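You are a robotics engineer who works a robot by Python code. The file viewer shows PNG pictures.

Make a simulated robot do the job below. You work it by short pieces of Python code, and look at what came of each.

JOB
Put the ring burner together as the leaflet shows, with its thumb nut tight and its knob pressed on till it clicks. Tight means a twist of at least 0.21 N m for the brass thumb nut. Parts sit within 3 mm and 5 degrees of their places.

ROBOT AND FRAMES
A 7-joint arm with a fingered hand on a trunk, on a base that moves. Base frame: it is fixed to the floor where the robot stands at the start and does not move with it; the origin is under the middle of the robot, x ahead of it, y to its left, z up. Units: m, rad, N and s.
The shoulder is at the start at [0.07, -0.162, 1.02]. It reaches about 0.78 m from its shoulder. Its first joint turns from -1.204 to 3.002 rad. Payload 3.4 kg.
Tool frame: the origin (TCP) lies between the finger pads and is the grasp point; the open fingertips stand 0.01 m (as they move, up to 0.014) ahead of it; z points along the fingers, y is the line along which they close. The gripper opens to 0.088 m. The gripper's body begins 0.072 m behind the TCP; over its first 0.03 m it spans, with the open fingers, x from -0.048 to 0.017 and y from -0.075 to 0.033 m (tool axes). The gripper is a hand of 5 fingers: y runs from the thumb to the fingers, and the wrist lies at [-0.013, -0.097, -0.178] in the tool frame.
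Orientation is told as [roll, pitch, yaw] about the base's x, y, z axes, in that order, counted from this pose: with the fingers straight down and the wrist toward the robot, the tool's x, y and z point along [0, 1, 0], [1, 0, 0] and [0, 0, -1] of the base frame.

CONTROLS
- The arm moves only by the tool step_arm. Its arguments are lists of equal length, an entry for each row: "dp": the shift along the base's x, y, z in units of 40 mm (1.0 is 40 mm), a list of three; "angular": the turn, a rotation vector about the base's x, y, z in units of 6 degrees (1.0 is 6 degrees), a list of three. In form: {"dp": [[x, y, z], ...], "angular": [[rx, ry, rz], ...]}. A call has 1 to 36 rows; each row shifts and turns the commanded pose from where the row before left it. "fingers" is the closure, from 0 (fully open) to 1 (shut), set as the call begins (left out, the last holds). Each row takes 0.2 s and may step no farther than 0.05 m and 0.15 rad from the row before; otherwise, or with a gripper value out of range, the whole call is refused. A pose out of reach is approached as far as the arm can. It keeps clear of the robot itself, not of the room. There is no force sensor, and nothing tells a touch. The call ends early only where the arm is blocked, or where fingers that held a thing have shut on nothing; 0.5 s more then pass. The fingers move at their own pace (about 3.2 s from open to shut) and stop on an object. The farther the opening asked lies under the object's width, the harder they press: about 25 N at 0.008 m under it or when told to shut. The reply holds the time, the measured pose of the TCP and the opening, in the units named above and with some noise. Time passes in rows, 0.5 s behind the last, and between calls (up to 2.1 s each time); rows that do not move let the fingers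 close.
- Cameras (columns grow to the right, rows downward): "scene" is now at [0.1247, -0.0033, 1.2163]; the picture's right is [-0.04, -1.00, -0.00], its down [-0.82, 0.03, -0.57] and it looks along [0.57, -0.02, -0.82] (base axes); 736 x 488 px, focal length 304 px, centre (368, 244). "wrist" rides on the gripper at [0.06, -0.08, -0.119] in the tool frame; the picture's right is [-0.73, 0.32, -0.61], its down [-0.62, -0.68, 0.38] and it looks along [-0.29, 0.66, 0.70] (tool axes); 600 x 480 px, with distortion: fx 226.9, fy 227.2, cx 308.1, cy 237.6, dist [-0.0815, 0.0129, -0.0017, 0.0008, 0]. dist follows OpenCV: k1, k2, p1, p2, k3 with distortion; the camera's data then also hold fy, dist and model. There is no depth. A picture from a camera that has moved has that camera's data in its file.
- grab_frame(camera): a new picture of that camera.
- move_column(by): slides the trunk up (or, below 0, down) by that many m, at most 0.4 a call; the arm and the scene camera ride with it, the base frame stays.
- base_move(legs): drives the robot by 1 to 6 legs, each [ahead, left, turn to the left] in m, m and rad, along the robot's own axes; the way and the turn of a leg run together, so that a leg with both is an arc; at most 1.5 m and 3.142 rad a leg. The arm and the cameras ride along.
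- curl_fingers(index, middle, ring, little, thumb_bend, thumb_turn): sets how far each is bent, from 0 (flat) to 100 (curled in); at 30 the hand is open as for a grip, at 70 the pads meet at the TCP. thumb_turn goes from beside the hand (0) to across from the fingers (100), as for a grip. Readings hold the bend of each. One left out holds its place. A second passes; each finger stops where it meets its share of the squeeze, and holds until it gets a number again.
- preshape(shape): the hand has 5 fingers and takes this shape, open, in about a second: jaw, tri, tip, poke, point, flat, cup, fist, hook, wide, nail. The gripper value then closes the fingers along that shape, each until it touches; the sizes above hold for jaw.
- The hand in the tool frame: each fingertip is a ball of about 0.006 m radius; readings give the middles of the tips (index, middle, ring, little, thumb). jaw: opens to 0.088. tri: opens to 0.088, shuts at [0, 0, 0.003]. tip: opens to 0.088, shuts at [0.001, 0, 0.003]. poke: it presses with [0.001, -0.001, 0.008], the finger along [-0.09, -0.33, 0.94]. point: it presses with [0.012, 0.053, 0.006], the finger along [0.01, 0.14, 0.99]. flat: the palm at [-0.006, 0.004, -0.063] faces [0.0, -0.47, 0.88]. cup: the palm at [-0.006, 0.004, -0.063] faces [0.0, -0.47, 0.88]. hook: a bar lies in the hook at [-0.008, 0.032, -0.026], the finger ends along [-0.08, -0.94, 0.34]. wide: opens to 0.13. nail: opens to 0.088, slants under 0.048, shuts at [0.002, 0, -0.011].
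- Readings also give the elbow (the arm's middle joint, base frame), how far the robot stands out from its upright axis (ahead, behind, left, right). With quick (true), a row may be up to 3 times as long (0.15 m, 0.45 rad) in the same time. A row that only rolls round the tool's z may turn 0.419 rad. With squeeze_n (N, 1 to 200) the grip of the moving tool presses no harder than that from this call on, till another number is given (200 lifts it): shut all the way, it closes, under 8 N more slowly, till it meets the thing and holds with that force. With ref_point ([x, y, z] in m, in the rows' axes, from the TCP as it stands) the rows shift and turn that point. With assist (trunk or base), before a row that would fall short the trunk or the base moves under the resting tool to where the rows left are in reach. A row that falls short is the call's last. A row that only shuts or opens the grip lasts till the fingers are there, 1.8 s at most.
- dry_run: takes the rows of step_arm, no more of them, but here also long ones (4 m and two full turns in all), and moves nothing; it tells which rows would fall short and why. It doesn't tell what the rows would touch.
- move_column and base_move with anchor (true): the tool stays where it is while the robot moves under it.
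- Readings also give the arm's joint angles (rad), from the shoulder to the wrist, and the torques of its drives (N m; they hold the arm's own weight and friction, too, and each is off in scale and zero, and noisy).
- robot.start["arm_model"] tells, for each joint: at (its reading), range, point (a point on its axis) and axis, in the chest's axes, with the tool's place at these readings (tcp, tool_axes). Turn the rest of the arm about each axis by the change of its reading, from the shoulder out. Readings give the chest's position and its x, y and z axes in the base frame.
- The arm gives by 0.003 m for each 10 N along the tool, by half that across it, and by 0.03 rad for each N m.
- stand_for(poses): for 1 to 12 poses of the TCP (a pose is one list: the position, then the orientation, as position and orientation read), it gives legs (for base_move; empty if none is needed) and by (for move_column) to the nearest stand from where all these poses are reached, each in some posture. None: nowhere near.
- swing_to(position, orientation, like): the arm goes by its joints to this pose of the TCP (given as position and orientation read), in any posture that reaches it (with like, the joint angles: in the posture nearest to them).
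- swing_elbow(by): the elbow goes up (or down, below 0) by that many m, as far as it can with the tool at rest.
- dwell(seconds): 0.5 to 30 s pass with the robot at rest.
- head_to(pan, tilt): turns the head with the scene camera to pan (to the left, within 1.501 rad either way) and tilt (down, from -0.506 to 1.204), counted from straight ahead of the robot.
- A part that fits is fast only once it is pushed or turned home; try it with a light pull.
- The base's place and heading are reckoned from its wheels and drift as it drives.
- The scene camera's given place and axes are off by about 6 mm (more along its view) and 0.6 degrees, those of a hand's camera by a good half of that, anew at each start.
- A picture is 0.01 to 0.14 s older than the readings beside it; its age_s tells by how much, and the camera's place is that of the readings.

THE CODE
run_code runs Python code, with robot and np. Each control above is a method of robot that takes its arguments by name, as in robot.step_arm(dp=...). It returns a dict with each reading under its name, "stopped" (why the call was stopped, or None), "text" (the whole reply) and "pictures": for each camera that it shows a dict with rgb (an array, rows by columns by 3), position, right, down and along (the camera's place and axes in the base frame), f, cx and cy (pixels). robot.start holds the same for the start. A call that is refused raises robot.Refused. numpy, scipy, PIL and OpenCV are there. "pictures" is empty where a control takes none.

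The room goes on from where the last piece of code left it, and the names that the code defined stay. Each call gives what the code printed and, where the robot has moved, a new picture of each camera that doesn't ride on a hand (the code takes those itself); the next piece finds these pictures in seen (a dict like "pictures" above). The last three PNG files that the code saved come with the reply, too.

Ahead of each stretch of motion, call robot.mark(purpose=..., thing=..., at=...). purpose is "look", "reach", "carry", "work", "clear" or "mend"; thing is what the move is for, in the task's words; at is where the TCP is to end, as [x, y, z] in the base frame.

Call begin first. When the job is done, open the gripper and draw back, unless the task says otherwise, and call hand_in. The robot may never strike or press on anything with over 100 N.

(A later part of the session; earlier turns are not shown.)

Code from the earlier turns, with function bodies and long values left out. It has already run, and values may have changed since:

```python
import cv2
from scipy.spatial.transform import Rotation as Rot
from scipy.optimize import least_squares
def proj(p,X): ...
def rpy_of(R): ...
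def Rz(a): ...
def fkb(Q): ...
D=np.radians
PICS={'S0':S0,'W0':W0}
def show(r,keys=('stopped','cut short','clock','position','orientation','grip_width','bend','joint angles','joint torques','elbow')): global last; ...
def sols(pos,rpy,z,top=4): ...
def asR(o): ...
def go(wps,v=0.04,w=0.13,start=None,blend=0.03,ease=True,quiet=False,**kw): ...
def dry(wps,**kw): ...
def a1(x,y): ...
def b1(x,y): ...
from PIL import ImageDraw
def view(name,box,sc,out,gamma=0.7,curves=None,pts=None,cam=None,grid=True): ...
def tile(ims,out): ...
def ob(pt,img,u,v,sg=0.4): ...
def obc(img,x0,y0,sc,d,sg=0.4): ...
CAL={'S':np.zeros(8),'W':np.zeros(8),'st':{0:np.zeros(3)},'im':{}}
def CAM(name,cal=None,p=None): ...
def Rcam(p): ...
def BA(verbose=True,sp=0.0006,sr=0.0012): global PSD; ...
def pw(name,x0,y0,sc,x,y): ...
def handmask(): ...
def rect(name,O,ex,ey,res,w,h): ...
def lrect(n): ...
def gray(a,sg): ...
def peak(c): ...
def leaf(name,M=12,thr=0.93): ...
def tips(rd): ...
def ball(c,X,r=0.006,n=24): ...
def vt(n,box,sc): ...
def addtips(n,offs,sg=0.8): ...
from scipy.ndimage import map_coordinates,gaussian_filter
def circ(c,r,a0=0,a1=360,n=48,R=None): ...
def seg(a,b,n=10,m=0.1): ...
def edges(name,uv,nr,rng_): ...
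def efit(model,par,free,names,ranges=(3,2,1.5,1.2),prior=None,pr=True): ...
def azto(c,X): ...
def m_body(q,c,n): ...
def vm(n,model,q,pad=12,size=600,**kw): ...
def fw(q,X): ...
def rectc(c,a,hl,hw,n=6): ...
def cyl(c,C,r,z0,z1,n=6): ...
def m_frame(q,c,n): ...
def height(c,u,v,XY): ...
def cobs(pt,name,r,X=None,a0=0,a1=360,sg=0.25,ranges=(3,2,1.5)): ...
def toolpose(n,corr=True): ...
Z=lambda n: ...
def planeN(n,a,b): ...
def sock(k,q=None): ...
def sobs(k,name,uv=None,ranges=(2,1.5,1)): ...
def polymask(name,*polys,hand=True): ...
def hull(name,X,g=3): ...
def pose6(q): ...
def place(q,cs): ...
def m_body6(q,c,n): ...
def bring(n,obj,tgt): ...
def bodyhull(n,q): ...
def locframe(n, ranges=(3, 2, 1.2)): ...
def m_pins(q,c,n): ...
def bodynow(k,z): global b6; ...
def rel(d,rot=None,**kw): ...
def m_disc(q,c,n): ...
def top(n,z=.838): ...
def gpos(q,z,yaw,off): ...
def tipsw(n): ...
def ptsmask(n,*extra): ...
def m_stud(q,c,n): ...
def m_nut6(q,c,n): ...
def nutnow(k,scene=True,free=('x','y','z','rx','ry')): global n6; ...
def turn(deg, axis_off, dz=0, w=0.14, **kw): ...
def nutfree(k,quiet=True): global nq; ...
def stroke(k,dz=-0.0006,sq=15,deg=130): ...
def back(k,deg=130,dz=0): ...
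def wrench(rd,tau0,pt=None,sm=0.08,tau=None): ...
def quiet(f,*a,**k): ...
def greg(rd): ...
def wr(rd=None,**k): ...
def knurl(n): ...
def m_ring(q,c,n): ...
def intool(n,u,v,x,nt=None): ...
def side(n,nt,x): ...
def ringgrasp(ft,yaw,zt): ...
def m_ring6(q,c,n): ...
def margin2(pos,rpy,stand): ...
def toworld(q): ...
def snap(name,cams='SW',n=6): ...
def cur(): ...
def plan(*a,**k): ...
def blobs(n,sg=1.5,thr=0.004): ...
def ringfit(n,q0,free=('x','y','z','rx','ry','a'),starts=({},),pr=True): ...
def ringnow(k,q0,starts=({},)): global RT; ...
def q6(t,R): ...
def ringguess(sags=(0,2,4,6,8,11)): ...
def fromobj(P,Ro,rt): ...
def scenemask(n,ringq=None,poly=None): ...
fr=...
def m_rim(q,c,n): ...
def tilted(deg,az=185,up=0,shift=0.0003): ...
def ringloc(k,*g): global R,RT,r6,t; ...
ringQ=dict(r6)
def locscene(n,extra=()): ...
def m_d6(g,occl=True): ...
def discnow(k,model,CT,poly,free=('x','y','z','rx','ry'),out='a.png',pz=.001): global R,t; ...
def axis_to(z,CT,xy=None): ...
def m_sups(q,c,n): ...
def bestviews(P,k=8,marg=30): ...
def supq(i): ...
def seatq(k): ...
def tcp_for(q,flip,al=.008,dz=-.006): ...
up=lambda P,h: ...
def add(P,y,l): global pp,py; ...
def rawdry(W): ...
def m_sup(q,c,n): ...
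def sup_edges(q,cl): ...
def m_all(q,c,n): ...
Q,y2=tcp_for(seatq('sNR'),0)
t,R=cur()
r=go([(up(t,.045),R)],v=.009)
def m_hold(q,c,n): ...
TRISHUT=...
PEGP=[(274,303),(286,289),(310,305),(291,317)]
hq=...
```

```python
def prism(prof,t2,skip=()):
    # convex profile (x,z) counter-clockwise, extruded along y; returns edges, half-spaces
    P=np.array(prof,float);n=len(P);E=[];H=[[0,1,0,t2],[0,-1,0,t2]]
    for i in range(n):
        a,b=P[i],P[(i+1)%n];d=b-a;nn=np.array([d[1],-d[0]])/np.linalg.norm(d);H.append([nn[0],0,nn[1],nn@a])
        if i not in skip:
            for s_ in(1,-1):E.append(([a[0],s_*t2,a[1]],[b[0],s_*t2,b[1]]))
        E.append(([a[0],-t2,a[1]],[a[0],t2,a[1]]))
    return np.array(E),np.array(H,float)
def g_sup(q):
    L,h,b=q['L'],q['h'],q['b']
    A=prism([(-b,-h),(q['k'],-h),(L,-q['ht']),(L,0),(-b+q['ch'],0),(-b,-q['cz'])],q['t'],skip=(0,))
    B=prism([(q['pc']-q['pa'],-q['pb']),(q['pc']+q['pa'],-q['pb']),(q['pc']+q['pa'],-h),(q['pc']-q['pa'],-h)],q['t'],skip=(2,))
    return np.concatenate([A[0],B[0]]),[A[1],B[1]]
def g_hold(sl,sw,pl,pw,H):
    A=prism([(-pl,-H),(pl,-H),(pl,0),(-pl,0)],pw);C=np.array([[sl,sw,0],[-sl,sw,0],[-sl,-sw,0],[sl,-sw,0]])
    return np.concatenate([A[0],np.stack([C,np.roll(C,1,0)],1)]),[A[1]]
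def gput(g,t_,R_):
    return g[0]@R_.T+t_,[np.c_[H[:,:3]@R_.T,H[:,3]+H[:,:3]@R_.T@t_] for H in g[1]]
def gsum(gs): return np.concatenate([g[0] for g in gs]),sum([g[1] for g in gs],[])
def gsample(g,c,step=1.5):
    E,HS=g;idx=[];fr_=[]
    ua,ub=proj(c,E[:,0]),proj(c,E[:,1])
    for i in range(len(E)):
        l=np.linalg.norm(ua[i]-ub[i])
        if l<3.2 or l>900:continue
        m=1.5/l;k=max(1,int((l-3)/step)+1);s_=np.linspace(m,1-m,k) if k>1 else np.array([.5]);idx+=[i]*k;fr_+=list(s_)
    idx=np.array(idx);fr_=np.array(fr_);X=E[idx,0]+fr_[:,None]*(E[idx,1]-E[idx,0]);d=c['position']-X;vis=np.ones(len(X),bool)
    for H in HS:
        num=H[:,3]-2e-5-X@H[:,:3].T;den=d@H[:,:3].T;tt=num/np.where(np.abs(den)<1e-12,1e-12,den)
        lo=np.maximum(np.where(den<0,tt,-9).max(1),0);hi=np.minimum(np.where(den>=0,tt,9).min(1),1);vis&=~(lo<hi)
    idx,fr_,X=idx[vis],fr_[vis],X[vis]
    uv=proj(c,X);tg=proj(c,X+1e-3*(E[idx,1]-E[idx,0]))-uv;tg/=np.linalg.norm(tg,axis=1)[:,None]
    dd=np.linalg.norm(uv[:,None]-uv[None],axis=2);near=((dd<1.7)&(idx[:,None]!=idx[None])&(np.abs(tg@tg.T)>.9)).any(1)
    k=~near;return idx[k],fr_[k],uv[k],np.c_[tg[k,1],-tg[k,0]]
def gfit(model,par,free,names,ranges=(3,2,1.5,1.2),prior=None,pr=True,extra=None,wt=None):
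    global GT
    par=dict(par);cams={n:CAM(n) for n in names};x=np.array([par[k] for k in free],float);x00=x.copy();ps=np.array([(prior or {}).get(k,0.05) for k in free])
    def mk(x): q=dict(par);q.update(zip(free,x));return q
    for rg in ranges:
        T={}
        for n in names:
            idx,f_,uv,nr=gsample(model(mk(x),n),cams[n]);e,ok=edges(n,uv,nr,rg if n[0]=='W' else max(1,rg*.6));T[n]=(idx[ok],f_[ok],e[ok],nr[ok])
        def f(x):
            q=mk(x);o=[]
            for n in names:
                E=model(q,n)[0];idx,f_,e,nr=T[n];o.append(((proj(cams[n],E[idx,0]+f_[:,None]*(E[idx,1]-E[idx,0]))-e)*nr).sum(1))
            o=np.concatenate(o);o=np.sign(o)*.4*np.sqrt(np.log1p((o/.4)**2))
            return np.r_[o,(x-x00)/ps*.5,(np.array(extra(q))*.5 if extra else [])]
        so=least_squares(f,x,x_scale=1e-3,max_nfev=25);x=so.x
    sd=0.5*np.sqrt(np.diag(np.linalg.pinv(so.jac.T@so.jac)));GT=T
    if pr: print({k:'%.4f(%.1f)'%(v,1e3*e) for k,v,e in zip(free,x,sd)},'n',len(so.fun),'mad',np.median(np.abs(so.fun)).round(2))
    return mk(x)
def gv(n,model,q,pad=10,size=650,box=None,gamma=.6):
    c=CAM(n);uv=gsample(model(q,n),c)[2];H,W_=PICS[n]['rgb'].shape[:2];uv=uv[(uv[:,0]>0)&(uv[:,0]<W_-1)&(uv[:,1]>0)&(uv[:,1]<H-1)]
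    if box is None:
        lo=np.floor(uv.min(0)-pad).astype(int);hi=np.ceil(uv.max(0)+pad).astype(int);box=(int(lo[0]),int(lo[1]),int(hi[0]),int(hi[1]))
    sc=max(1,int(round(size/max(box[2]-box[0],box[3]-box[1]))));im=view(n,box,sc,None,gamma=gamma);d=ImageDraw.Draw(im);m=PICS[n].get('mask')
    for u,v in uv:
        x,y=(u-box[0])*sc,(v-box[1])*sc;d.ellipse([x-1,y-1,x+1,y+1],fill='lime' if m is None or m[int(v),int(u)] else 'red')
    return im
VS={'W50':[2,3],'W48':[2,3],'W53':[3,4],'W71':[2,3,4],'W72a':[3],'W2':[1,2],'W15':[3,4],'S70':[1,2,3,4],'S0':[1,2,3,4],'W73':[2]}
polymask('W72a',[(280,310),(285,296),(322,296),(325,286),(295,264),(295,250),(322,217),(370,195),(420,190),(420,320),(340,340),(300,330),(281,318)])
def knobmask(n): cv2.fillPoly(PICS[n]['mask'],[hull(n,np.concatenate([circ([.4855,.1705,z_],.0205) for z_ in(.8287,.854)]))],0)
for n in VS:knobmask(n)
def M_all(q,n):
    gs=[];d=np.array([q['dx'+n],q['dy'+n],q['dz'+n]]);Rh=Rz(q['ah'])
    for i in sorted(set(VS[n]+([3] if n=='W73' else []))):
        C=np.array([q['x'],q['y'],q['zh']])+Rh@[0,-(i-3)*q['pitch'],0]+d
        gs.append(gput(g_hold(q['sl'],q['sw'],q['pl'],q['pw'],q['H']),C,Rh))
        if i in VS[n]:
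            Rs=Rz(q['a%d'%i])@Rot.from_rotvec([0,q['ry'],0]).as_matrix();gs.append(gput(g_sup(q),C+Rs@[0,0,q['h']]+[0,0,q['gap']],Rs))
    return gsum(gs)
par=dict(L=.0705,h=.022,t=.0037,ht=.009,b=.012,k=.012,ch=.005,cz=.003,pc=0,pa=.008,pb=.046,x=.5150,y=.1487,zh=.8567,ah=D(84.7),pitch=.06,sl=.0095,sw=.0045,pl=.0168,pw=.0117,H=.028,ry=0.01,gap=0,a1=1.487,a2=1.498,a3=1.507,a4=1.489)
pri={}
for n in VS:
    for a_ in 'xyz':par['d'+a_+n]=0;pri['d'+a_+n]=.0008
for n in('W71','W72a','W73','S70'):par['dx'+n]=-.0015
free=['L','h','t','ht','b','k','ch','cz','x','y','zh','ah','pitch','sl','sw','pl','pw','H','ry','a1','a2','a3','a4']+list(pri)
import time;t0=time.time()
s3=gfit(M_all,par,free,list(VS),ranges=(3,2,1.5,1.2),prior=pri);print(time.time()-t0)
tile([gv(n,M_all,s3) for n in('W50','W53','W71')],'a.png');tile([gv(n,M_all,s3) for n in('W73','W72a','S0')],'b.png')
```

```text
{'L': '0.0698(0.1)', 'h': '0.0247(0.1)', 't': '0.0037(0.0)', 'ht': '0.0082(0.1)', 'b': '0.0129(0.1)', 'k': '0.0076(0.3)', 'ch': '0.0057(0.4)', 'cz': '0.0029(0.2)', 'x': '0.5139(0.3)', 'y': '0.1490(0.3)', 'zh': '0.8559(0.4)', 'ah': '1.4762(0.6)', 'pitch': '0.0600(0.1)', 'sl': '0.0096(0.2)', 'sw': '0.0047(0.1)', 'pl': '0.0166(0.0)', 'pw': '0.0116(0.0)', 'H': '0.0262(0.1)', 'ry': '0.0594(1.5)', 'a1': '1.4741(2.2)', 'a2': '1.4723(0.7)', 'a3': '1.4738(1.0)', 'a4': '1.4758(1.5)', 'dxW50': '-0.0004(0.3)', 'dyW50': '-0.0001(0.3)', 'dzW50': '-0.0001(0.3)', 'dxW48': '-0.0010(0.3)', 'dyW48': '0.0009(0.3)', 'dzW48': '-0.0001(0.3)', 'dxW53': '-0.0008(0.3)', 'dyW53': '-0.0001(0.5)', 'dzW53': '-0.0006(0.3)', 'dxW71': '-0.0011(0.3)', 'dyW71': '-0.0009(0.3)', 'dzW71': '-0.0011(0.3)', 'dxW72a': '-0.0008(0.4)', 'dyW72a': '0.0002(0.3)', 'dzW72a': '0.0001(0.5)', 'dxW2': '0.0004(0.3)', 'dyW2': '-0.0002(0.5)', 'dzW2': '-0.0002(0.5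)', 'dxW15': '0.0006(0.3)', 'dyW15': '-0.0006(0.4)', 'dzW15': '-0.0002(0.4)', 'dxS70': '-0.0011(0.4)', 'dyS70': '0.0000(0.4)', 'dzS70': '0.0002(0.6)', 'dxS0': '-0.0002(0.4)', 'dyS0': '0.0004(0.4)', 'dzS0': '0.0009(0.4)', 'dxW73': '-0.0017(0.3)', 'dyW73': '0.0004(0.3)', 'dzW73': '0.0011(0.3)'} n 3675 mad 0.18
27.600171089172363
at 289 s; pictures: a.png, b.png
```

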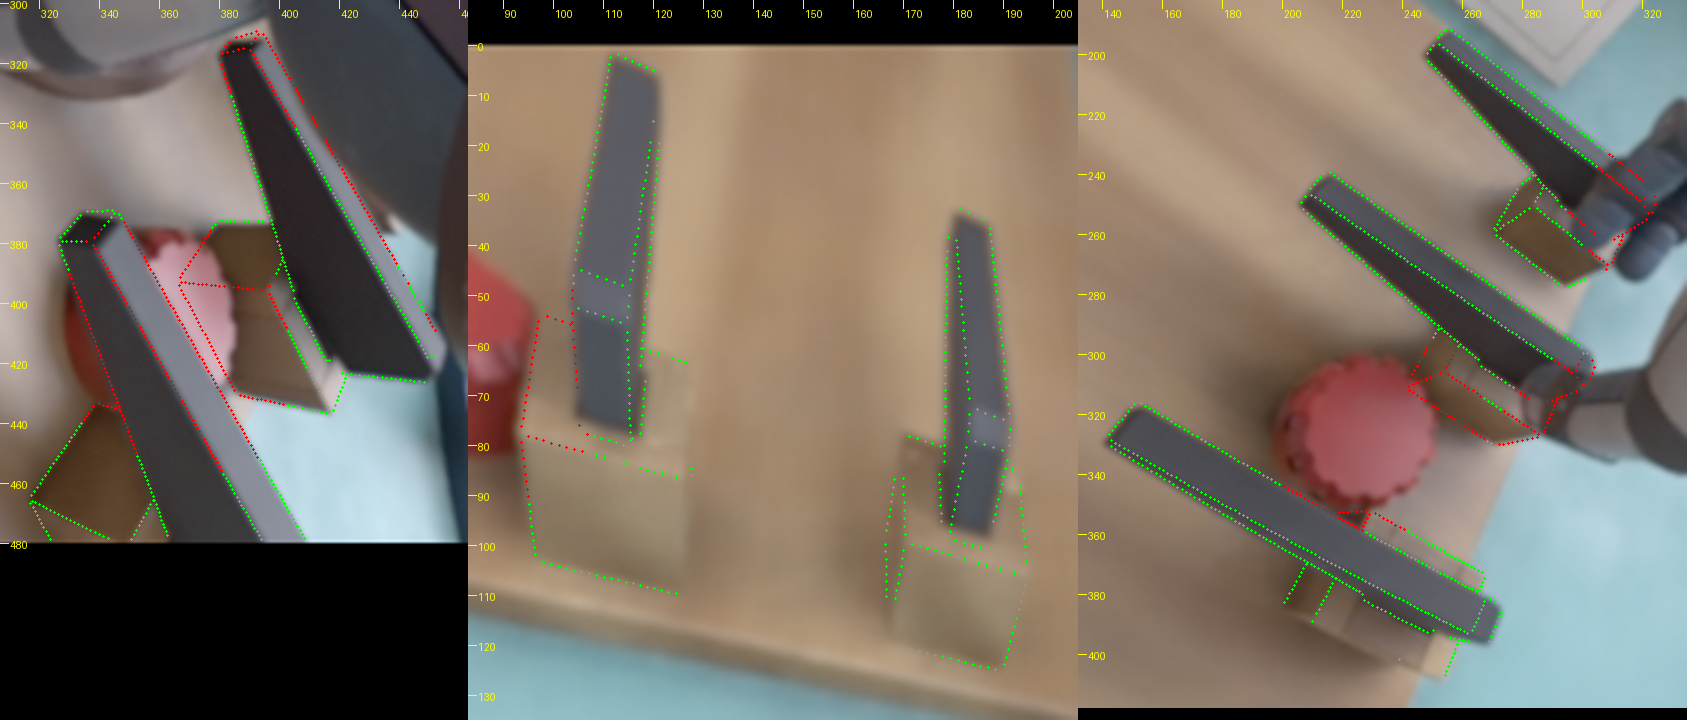

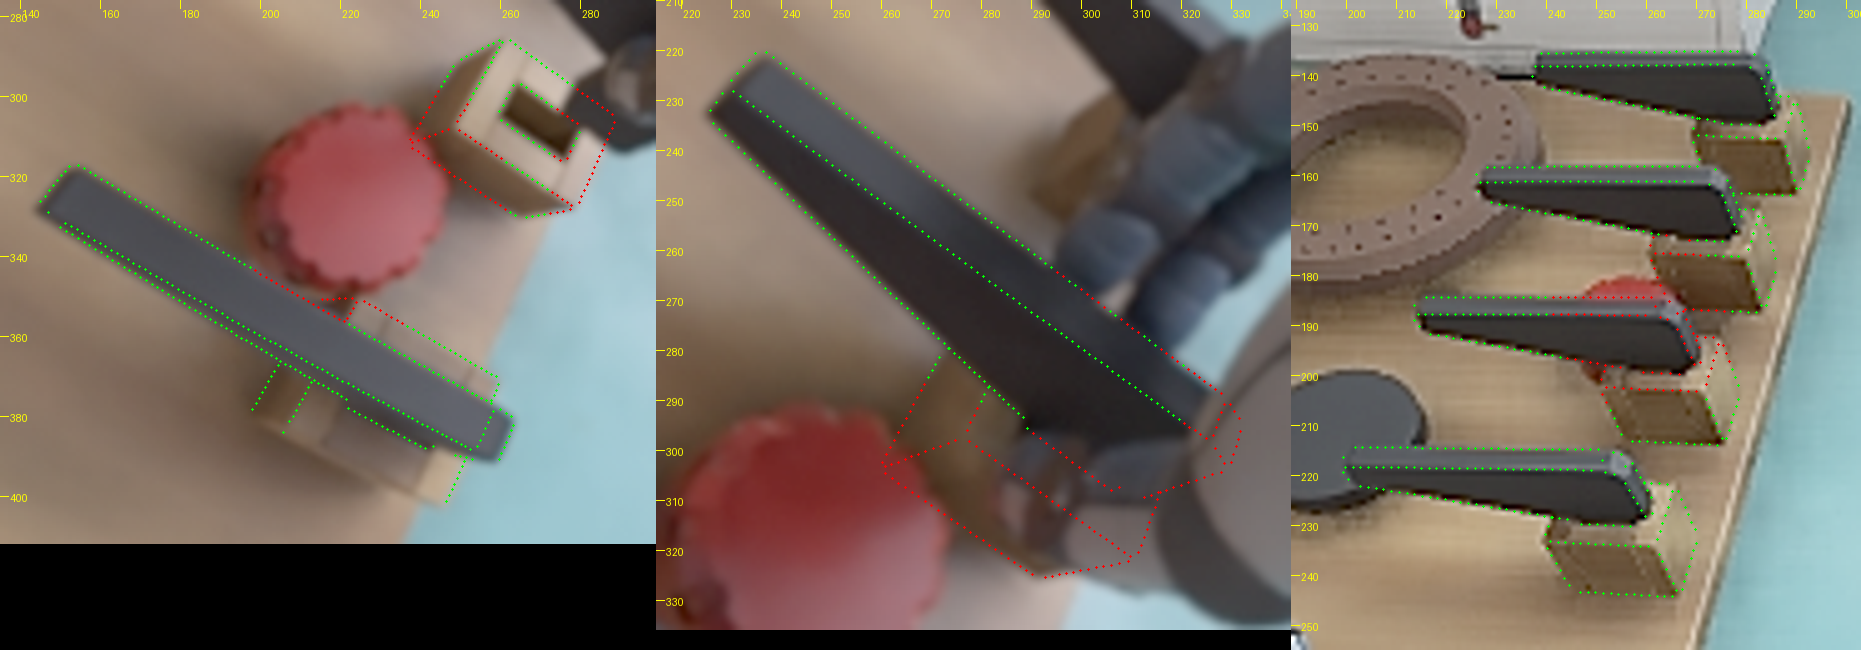

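```python
edges_g=edges
def edges_l(name,uv,nr,rng_):
    p=PICS[name]
    if '_l' not in p: p['_l']=gaussian_filter((p['rgb'].astype(float)/255)**2.2,(0.5,0.5,0))
    ts=np.arange(-rng_-0.5,rng_+0.51,0.0625);P=uv[:,None]+ts[None,:,None]*nr[:,None]-0.5
    if '_ls' not in p:
        from scipy.ndimage import spline_filter
        p['_ls']=[spline_filter(p['_l'][...,c],3,mode='nearest') for c in range(3)]
    I=np.stack([map_coordinates(p['_ls'][c],[P[...,1],P[...,0]],order=3,mode='nearest',prefilter=False) for c in range(3)],-1)
    mu=np.maximum(I.mean(1,keepdims=True),.004);I=I*255/2.2*mu**(1/2.2-1)
    g=np.linalg.norm(I[:,16:]-I[:,:-16],axis=-1);t=ts[8:-8]
    lm=np.zeros_like(g,bool);lm[:,1:-1]=(g[:,1:-1]>=g[:,2:])&(g[:,1:-1]>=g[:,:-2])
    sc=g*lm*np.exp(-0.5*(t/(rng_*0.8))**2);i=sc.argmax(1);st=(g*lm)[np.arange(len(i)),i]
    H,W=p['rgb'].shape[:2];ok=(st>4)&(uv[:,0]>2)&(uv[:,0]<W-2)&(uv[:,1]>2)&(uv[:,1]<H-2)
    m=p.get('mask',handmask() if name[0]=='W' else None)
    if m is not None: ok&=m[np.clip(uv[:,1].astype(int),0,H-1),np.clip(uv[:,0].astype(int),0,W-1)]>0
    return uv+t[i][:,None]*nr,ok
def edges(name,*a): return (edges_l if name[0]=='W' else edges_g)(name,*a)
s4=gfit(M_all,s3,free,[n for n in VS],ranges=(1.5,1.2),prior=pri)
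SG2={k:float(s4[k]) for k in('L','h','t','ht','b','k','ch','cz')};SG2.update(pc=0,pa=.009,pb=.048)
def M_sup(q,n): return gput(g_sup(q),*pose6(q))
polymask('W73',TRISHUT);t,R=toolpose('W73')
def gripcon(n):
    t,R=toolpose(n)
    def ex(q):
        tq,Rq=pose6(q);p=Rq.T@(t+R@[0,-.0008,.002]-tq);return [p[1]/.0005]
    return ex
q0=dict(SG2,x=t[0]-.0018,y=t[1]-.007,z=t[2]+.0088,rx=0,ry=0,a=D(81));q0.update(q6(pose6(q0)[0],Rz(D(81))@Rot.from_rotvec([0,.05,0]).as_matrix()))
q73=gfit(M_sup,q0,['x','y','z','rx','ry','a','pb','pa','pc'],['W73'],ranges=(4,3,2,1.2),extra=gripcon('W73'),prior=dict(z=.001,pc=.0005))
tq,Rq=pose6(q73);print(R.T@(tq-t),R.T@Rq)
tile([gv('W73',M_sup,q73,size=800),gv('W73',M_sup,q73,box=(268,285,312,322),size=800)],'a.png')
```

```text
{'L': '0.0700(0.1)', 'h': '0.0251(0.1)', 't': '0.0036(0.0)', 'ht': '0.0093(0.1)', 'b': '0.0133(0.1)', 'k': '0.0097(0.3)', 'ch': '0.0043(0.2)', 'cz': '0.0036(0.2)', 'x': '0.5138(0.3)', 'y': '0.1490(0.3)', 'zh': '0.8561(0.4)', 'ah': '1.4769(0.6)', 'pitch': '0.0600(0.1)', 'sl': '0.0102(0.1)', 'sw': '0.0052(0.0)', 'pl': '0.0167(0.0)', 'pw': '0.0116(0.0)', 'H': '0.0268(0.1)', 'ry': '0.0602(1.6)', 'a1': '1.4706(2.1)', 'a2': '1.4714(0.7)', 'a3': '1.4744(1.0)', 'a4': '1.4785(1.5)', 'dxW50': '-0.0005(0.3)', 'dyW50': '-0.0002(0.3)', 'dzW50': '-0.0001(0.3)', 'dxW48': '-0.0010(0.3)', 'dyW48': '0.0007(0.3)', 'dzW48': '-0.0002(0.3)', 'dxW53': '-0.0008(0.3)', 'dyW53': '-0.0003(0.5)', 'dzW53': '-0.0001(0.3)', 'dxW71': '-0.0010(0.3)', 'dyW71': '-0.0009(0.3)', 'dzW71': '-0.0013(0.3)', 'dxW72a': '-0.0009(0.4)', 'dyW72a': '0.0004(0.3)', 'dzW72a': '0.0003(0.5)', 'dxW2': '0.0004(0.3)', 'dyW2': '-0.0002(0.5)', 'dzW2': '-0.0000(0.4)', 'dxW15': '0.0005(0.3)', 'dyW15': '-0.0004(0.4)', 'dzW15': '-0.0002(0.3)', 'dxS70': '-0.0012(0.4)', 'dyS70': '0.0001(0.4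)', 'dzS70': '0.0002(0.6)', 'dxS0': '-0.0001(0.4)', 'dyS0': '0.0006(0.4)', 'dzS0': '0.0006(0.4)', 'dxW73': '-0.0015(0.3)', 'dyW73': '0.0002(0.3)', 'dzW73': '0.0008(0.3)'} n 3694 mad 0.15
{'x': '0.5122(0.4)', 'y': '0.1489(0.3)', 'z': '0.9267(0.6)', 'rx': '-0.0833(15.6)', 'ry': '0.0596(8.6)', 'a': '1.3547(13.1)', 'pb': '0.0478(0.6)', 'pa': '0.0111(0.9)', 'pc': '0.0000(0.5)'} n 169 mad 0.1
[-0.0088 -0.0012 -0.0091] [[ 0.988   0.1293  0.0849]
 [ 0.1258 -0.991   0.0459]
 [ 0.09   -0.0347 -0.9953]]
at 289 s; pictures: a.png
```

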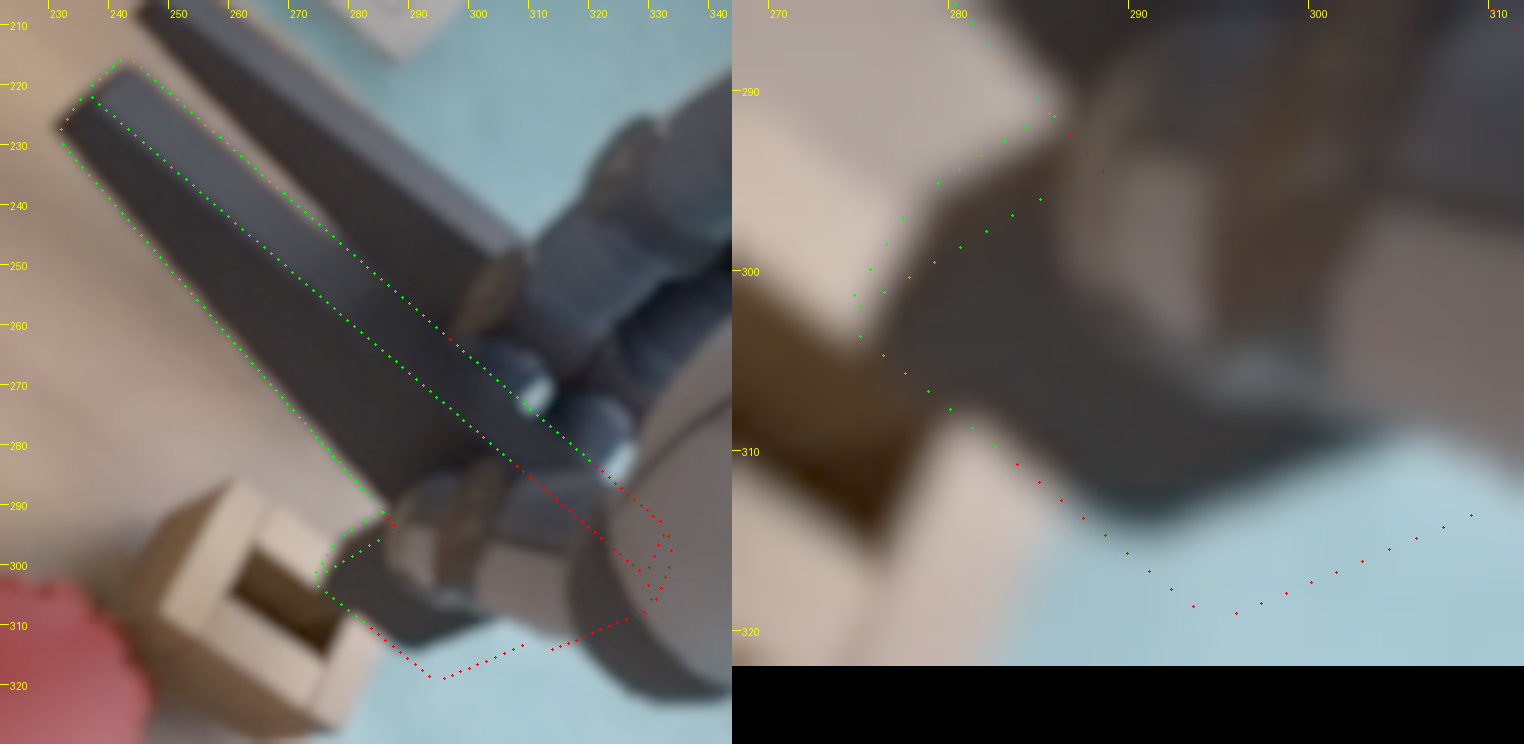

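```python
from scipy.special import erf
a_=PICS['W73']['rgb'].astype(float)[...,0]/255
A,B=np.array([245,242.]),np.array([275,278.]);tg=(B-A)/np.linalg.norm(B-A);nr=np.array([tg[1],-tg[0]])
vv,uu=np.mgrid[:480,:600]+.5;s_=(uu-A[0])*tg[0]+(vv-A[1])*tg[1];d_=(uu-A[0])*nr[0]+(vv-A[1])*nr[1];k=(s_>0)&(s_<45)&(np.abs(d_)<5)
for g in(.7,1,1.3,1.6,2.2):
    def f(p):
        w=.5+.5*erf((d_[k]-p[0]-p[1]*s_[k])/p[2]/2**.5);return ((1-w)*np.abs(p[3]+p[4]*s_[k])**g+w*np.abs(p[5]+p[6]*s_[k])**g)**(1/g)-a_[k]
    so=least_squares(f,[0,0,1,.5,0,.1,0]);print(g,so.x[:3],so.fun.std())
edges=edges_g
SG2={k:float(s3[k]) for k in('L','h','t','ht','b','k','ch','cz')};SG2.update(pc=0,pa=.0088,pb=.046)
polymask('W73',TRISHUT,hand=False)
q0.update(SG2)
q73=gfit(M_sup,q0,['x','y','z','rx','ry','a','pb','pa','pc'],['W73'],ranges=(4,3,2,1.2),extra=gripcon('W73'),prior=dict(z=.001,pc=.0005))
tq,Rq=pose6(q73);print(R.T@(tq-t),R.T@Rq)
tile([gv('W73',M_sup,q73,size=800),gv('W73',M_sup,q73,box=(268,285,312,322),size=800)],'a.png')
```

```text
0.7 [-1.1113  0.0192  1.09  ] 0.010292752441037108
1 [-1.2659  0.0192  1.068 ] 0.010221887355110879
1.3 [-1.409   0.0193  1.0449] 0.010170596858422233
1.6 [-1.5403  0.0193  1.0211] 0.010136166072962397
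2.2 [-1.7682  0.0193  0.9734] 0.01010640121707962
{'x': '0.5127(0.4)', 'y': '0.1487(0.2)', 'z': '0.9259(0.5)', 'rx': '-0.0510(10.0)', 'ry': '0.0471(6.8)', 'a': '1.3852(8.2)', 'pb': '0.0481(0.5)', 'pa': '0.0082(0.1)', 'pc': '0.0005(0.4)'} n 179 mad 0.1
[-0.009  -0.0006 -0.0083] [[ 0.9937  0.0995  0.0517]
 [ 0.0977 -0.9946  0.0363]
 [ 0.055  -0.0311 -0.998 ]]
at 289 s; pictures: a.png
```

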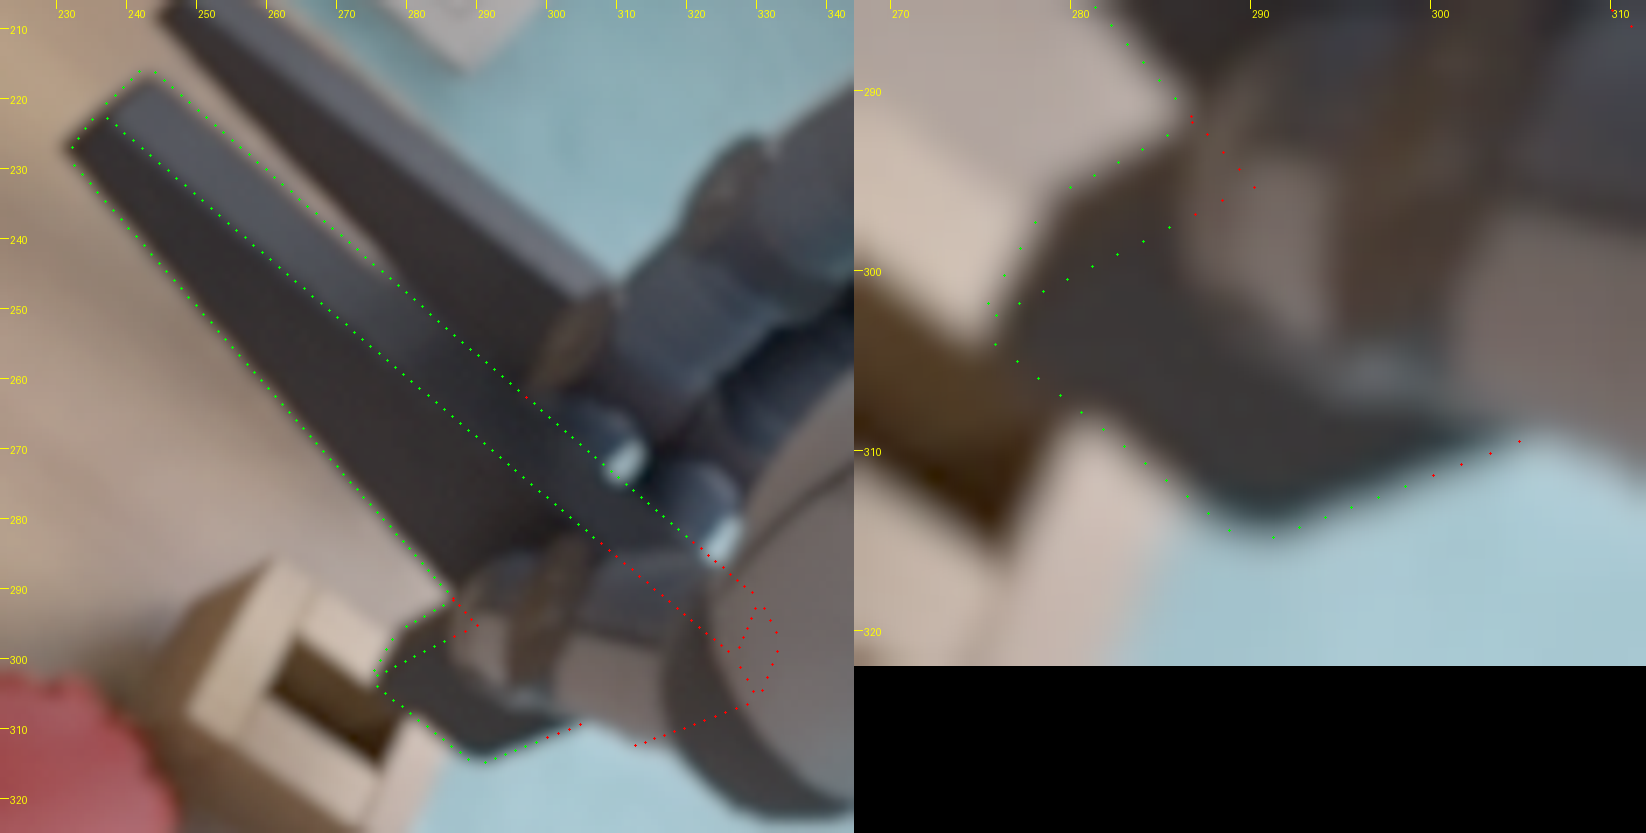

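```python
SG2.update(pa=.0082,pb=.048,pc=.0003)
def seatq(k):
    P,a=sock(k);return dict(SG2,x=P[0],y=P[1],z=P[2]+SG2['h'],rx=0,ry=0,a=a+np.pi)
def intool6(q,n):
    t,R=toolpose(n);tq,Rq=pose6(q);return R.T@(tq-t),R.T@Rq
ST=intool6(q73,'W73')
Ps,Rs_=pose6(seatq('sNR'));Pt,Rt=fromobj(Ps,Rs_,ST);print(Pt,np.degrees(rpy_of(Rt)))
t,R=cur();W_=[(t+[.005,-.04,.03],-10),(up(Pt,.055),Rt),(up(Pt,.033),Rt)]
rr=dry(W_,v=.035)
if 'every row' in rr['text']: r=go(W_,v=.035)
snap('74');t,R=toolpose('W74');q=dict(SG2,**q6(t+R@ST[0],R@ST[1]))
tile([view('W74',(0,0,600,480),2,None)],'a.png');tile([gv('W74',M_sup,q,pad=30,size=800),gv('S74',M_sup,q,pad=25,size=800)],'b.png')
```

```text
[ 0.5715 -0.1307  0.9038] [  2.9648  -2.0829 -45.5558]
11 every row is in reach
fingertips at the last pose, as now bent (base frame): [[0.581, -0.133, 0.935], [0.57, -0.142, 0.934], [0.55, -0.145, 0.991], [0.542, -0.151, 0.995], [0.566, -0.127, 0.935]]
  clock 291.5
  position [0.572, -0.1325, 0.9375]
  orientation [0.055, -0.032, -0.796]
  grip_width 0.0021
  bend [70.0, 70.0, 100.0, 100.0, 69.0, 100.0]
  joint angles [1.737, 1.175, -2.295, 1.969, 0.689, -1.269, 2.161]
  joint torques [7.99, -1.32, 3.85, 0.71, -0.49, -0.37, -0.02]
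  elbow [0.3503, -0.2502, 1.2537]
  joints allow a turn about the tool's z of [1.396, -1.047]
at 291 s; pictures: scene, a.png, b.png
```

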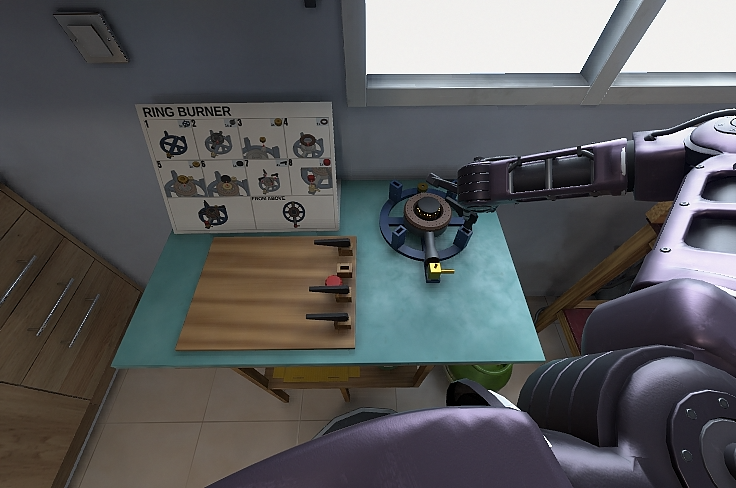

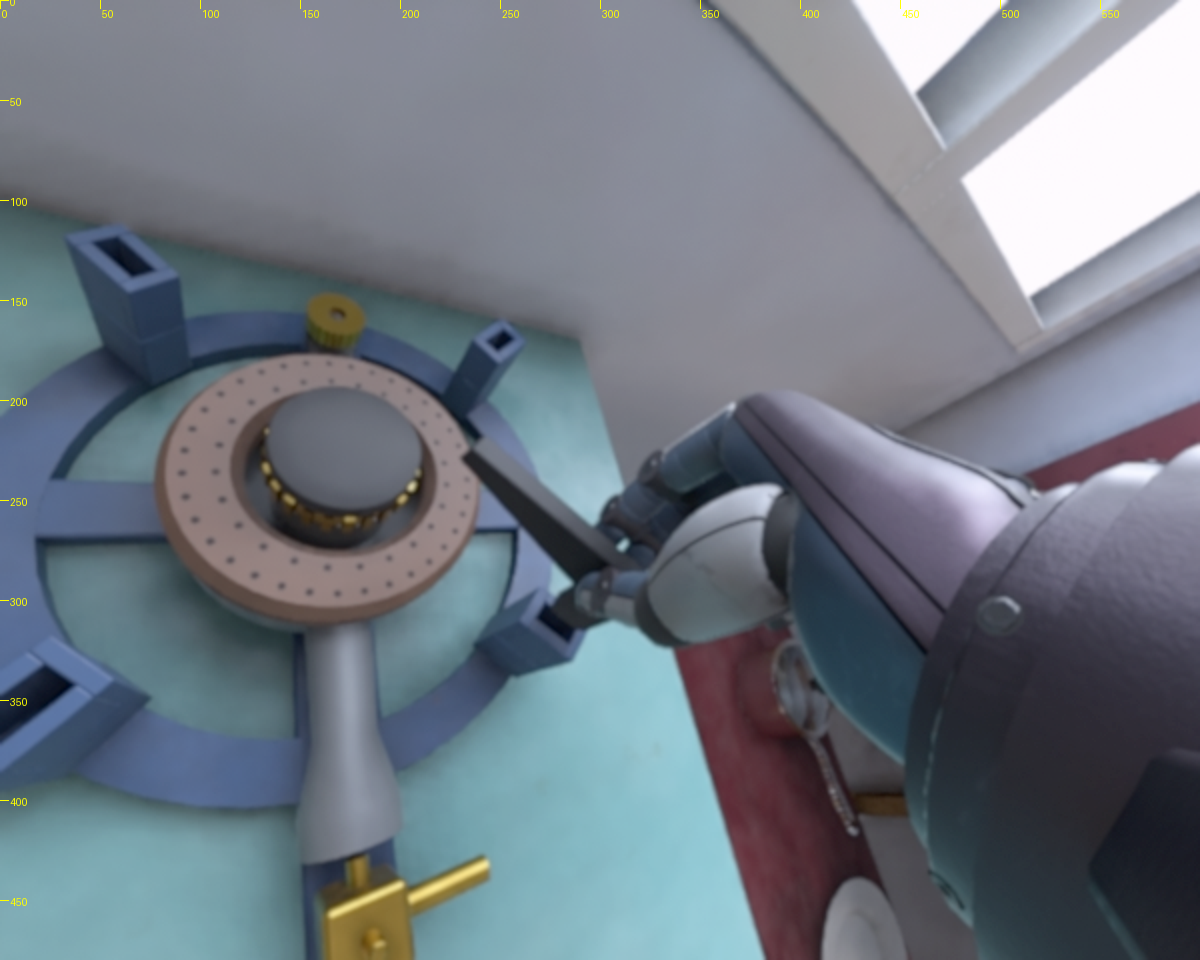

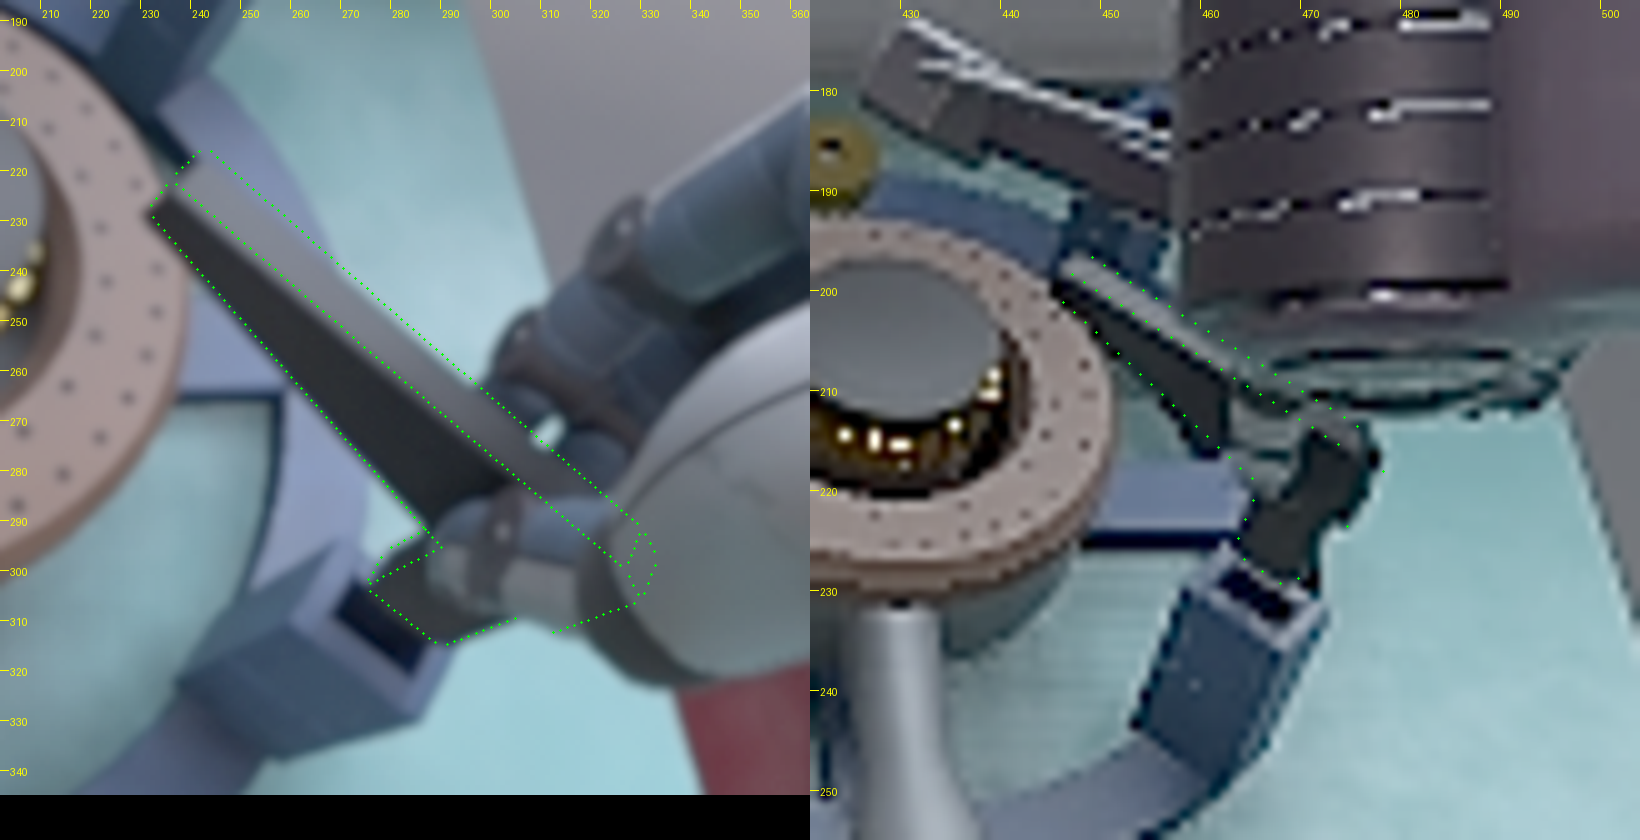

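```python
print({k:round(float(v),4) for k,v in fr.items()})
def g_post(k,d=(0,0,0)):
    P,a=sock(k);return gput(g_hold(fr['sl'],fr['sw'],fr['pl'],fr['pw'],fr['zp']-fr['z0']),P+d,Rz(a))
PLACED={}
def gmask(n,g):
    c=CAM(n);X=g[0].reshape(-1,3);z=(X-c['position'])@c['along']
    if (z>.3*np.linalg.norm(X-c['position'],axis=1)).all(): cv2.fillPoly(PICS[n]['mask'],[hull(n,X)],0)
def regW(n,poly,gs=()):
    scenemask(n,ringQ,poly);PICS[n]['mask']&=handmask()
    for g in list(gs)+[M_sup(v,n) for v in PLACED.values()]:gmask(n,g)
    quiet(locframe,n);polymask(n,poly,hand=False)
def supnow(k,post,poly=None,Spoly=None,fresh=True,useS=True,pz=.0005,ranges=(3,2,1.5,1.2)):
    global t,R,ST
    if fresh:snap(k)
    n='W'+k;s='S'+k;t,R=toolpose(n,False);q=dict(SG2,**q6(t+R@ST[0],R@ST[1]))
    regW(n,poly or TRISHUT,[M_sup(q,n)]);locscene(s)
    if Spoly:polymask(s,Spoly,hand=False)
    t,R=toolpose(n);q=dict(SG2,**q6(t+R@ST[0],R@ST[1]),px=0,py=0,sx=0,sy=0)
    g0=ST[1].T@(np.array([0,0,.002])-ST[0])
    def ex(q):
        tq,Rq=pose6(q);return list((Rq.T@(t+R@[0,0,.002]-tq)-g0)/[pz,.0005,pz])
    def M(q,nn): return gput(gsum([M_sup(q,nn),g_post(post,[q['px'],q['py'],0])]),np.array([q['sx'],q['sy'],0])*(nn[0]=='S'),np.eye(3))
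    q=gfit(M,q,['x','y','z','rx','ry','a','px','py','sx','sy'],[n,s] if useS else [n],ranges=ranges,extra=ex,prior=dict(px=.001,py=.001,sx=.001,sy=.001))
    tq,Rq=pose6(q);Ps,Rs_=pose6(seatq(post));Ps=Ps+[q['px'],q['py'],0]
    print('corr',CAL['im'][n]);print('peg end in slot axes mm',1e3*(Rs_.T@(tq+Rq@[q['pc'],0,-q['pb']]-Ps)+[0,0,q['h']]),'origin',1e3*Rs_.T@(tq-Ps),'rot deg',np.degrees(Rot.from_matrix(Rs_.T@Rq).as_rotvec()),'grip shift mm',np.array(ex(q))*[pz,.0005,pz]*1e3)
    tile([gv(n,M,q,size=850),gv(s,M,q,size=700)],'a.png');return q
q74=supnow('74','sNR',Spoly=[(458,170),(458,206),(462,211),(462,218),(466,222),(471,218),(472,213),(500,213),(500,170)],fresh=False)
q74w=supnow('74','sNR',fresh=False,useS=False)
```

```text
{'x': 0.6483, 'y': -0.0689, 'a': -0.1076, 'z0': 0.8307, 'Ro': 0.12, 'Ri': 0.0977, 'hw': 0.015, 'hx': 0.0113, 'rp': 0.108, 'zp': 0.8869, 'sl': 0.0094, 'sw': 0.0044, 'pl': 0.0145, 'pw': 0.0093, 'rpin': 0.0068, 'rst': 0.0035, 'L': 0.1013}
{'x': '0.5659(0.2)', 'y': '-0.1373(0.2)', 'z': '0.9456(0.3)', 'rx': '-0.0046(5.1)', 'ry': '0.0023(5.6)', 'a': '0.6887(4.9)', 'px': '0.0001(0.1)', 'py': '0.0000(0.1)', 'sx': '0.0000(0.3)', 'sy': '-0.0002(0.2)'} n 435 mad 0.16
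corr [ 0.0011 -0.     -0.0004 -0.0006 -0.0011 -0.0004]
peg end in slot axes mm [ 0.8703 -1.6822 10.7102] origin [ 0.7967 -1.584  34.0312] rot deg [-0.1196  0.2708  0.6245] grip shift mm [ 0.2394 -0.3151  0.047 ]
{'x': '0.5659(0.2)', 'y': '-0.1374(0.2)', 'z': '0.9456(0.3)', 'rx': '-0.0046(5.2)', 'ry': '0.0017(5.8)', 'a': '0.6892(5.1)', 'px': '0.0001(0.1)', 'py': '0.0000(0.1)', 'sx': '0.0000(1.0)', 'sy': '0.0000(1.0)'} n 351 mad 0.16
corr [ 0.0011  0.     -0.0004 -0.0006 -0.0011 -0.0004]
peg end in slot axes mm [ 0.8596 -1.7152 10.718 ] origin [ 0.7609 -1.5986 34.0389] rot deg [-0.1419  0.2412  0.6549] grip shift mm [ 0.2763 -0.3007  0.058 ]
at 291 s; pictures: a.png
```

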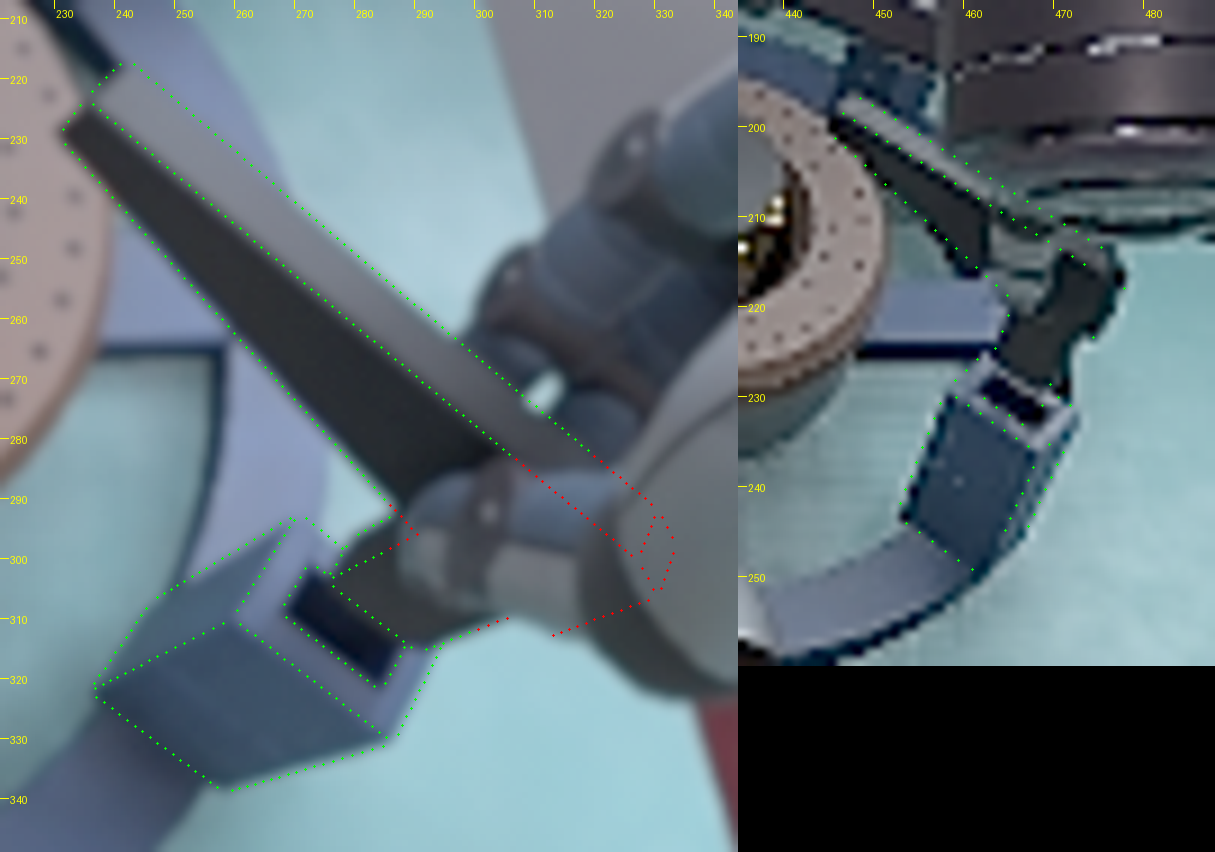

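```python
def supmove(q,post,dz,rot=True,gain=1.,off=(0,0),v=.005,**kw):
    global ST
    tq,Rq=pose6(q);Ps,Rs_=pose6(seatq(post));Ps=Ps+[q['px'],q['py'],0]+Rs_@[off[0],off[1],0]
    pe=tq+Rq@[q['pc'],0,-q['pb']];dR=Rs_@Rq.T if rot else np.eye(3)
    d=np.r_[gain*(Ps-pe)[:2],dz]+dR@(t-pe)-(t-pe);ST=(R.T@(tq-t),R.T@Rq)
    print('move',d*1e3);return rel(d,Rot.from_matrix(dR).as_rotvec(),v=v,quiet=True,**kw)
r=supmove(q74,'sNR',-.0085);q75=supnow('75','sNR',useS=False);wr()
```

```text
move [-1.7653  0.4981 -8.4557]
  position [0.5707, -0.1334, 0.9294]
  orientation [0.058, -0.037, -0.808]
  grip_width 0.0016
  joint torques [7.97, -1.6, 4.08, 0.58, -0.5, -0.26, -0.02]
  joints allow a turn about the tool's z of [1.571, -1.047]
{'x': '0.5639(0.2)', 'y': '-0.1365(0.2)', 'z': '0.9371(0.3)', 'rx': '-0.0063(4.9)', 'ry': '-0.0037(5.7)', 'a': '0.6946(4.9)', 'px': '0.0001(0.1)', 'py': '0.0001(0.1)', 'sx': '0.0000(1.0)', 'sy': '0.0000(1.0)'} n 347 mad 0.17
corr [-0.0005 -0.0006 -0.0003 -0.     -0.0007 -0.0011]
peg end in slot axes mm [ 0.0178 -0.1229  2.1919] origin [-0.2317  0.2176 25.5112] rot deg [-0.412   0.0636  0.966 ] grip shift mm [-0.2794 -0.0919  0.0198]
  hand exerts F [0.8 0.3 0.7] M [-0.013 -0.018 -0.053] sd [0.75 0.51 1.05 0.08 0.08 0.06]
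at 293 s; pictures: scene, a.png
```

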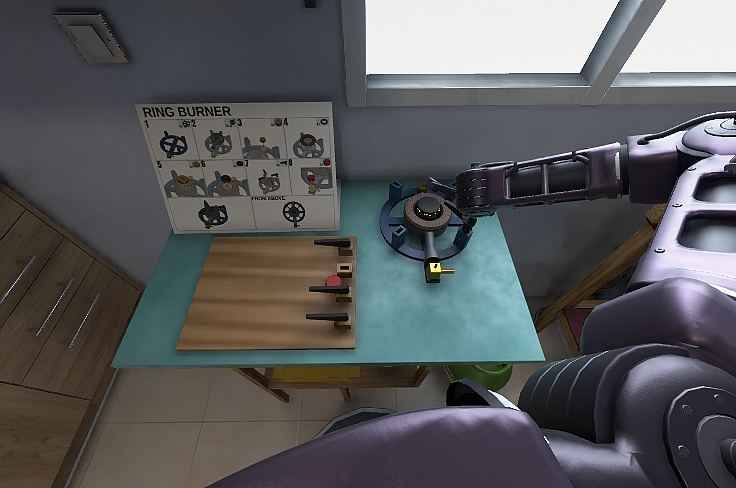

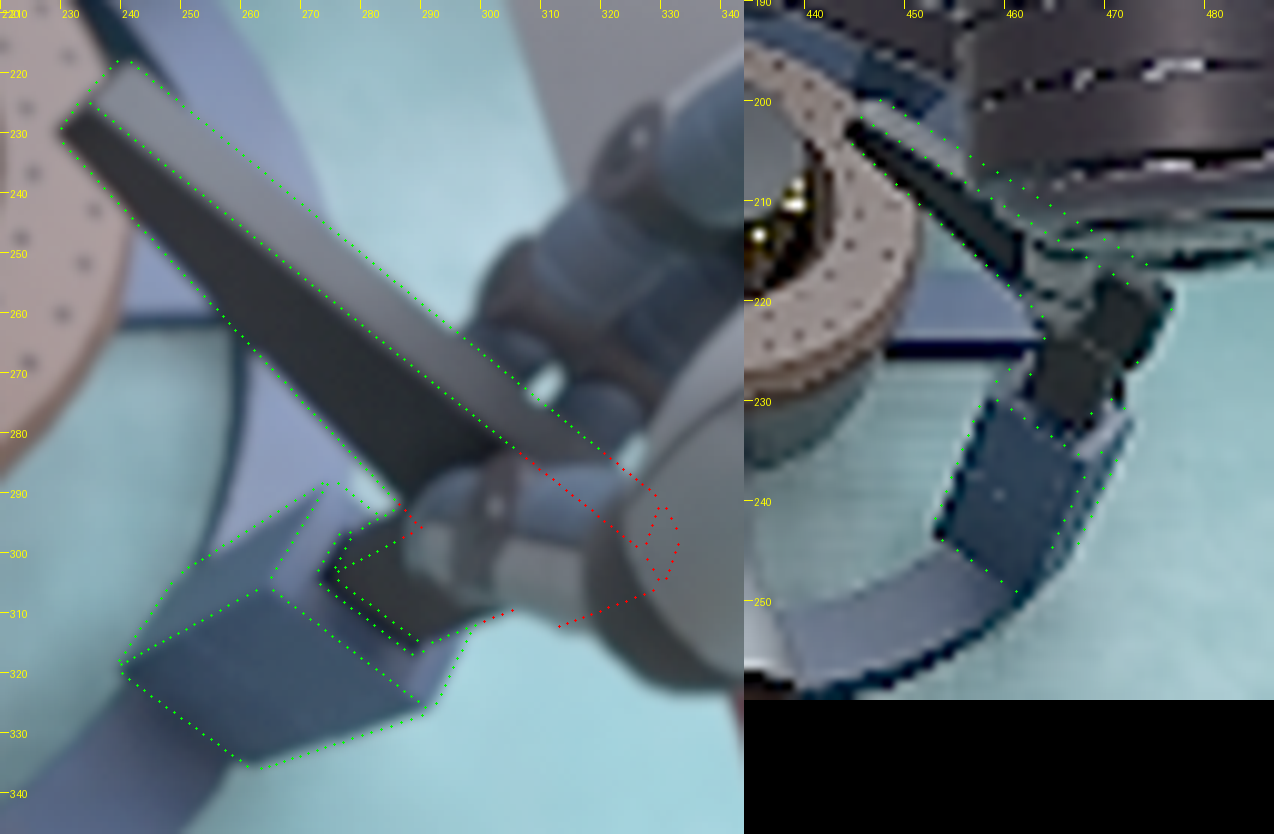

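```python
r=supmove(q75,'sNR',-.006,v=.003);q76=supnow('76','sNR',useS=False,ranges=(2,1.5,1.2));F=wr()
```

```text
move [ 0.1503 -0.2906 -5.991 ]
  position [0.5691, -0.1311, 0.9241]
  orientation [0.059, -0.031, -0.825]
  grip_width 0.0014
  joint torques [8.12, -1.64, 4.14, 0.6, -0.41, -0.23, -0.03]
  joints allow a turn about the tool's z of [1.571, -1.222]
{'x': '0.5637(0.2)', 'y': '-0.1362(0.2)', 'z': '0.9309(0.3)', 'rx': '-0.0188(5.9)', 'ry': '-0.0104(6.6)', 'a': '0.7357(5.2)', 'px': '0.0002(0.1)', 'py': '-0.0002(0.1)', 'sx': '0.0000(1.0)', 'sy': '0.0000(1.0)'} n 329 mad 0.13
corr [-0.0007  0.0001 -0.0004 -0.0011 -0.0005  0.0014]
peg end in slot axes mm [ 0.0134 -0.1295 -3.978 ] origin [-0.1086  0.8683 19.3327] rot deg [-1.2054  0.2469  3.3133] grip shift mm [-0.3953 -0.2546  0.1679]
  hand exerts F [0.5 0.5 0.7] M [-0.01   0.004 -0.058] sd [0.74 0.51 1.05 0.08 0.08 0.06]
at 294 s; pictures: scene, a.png
```

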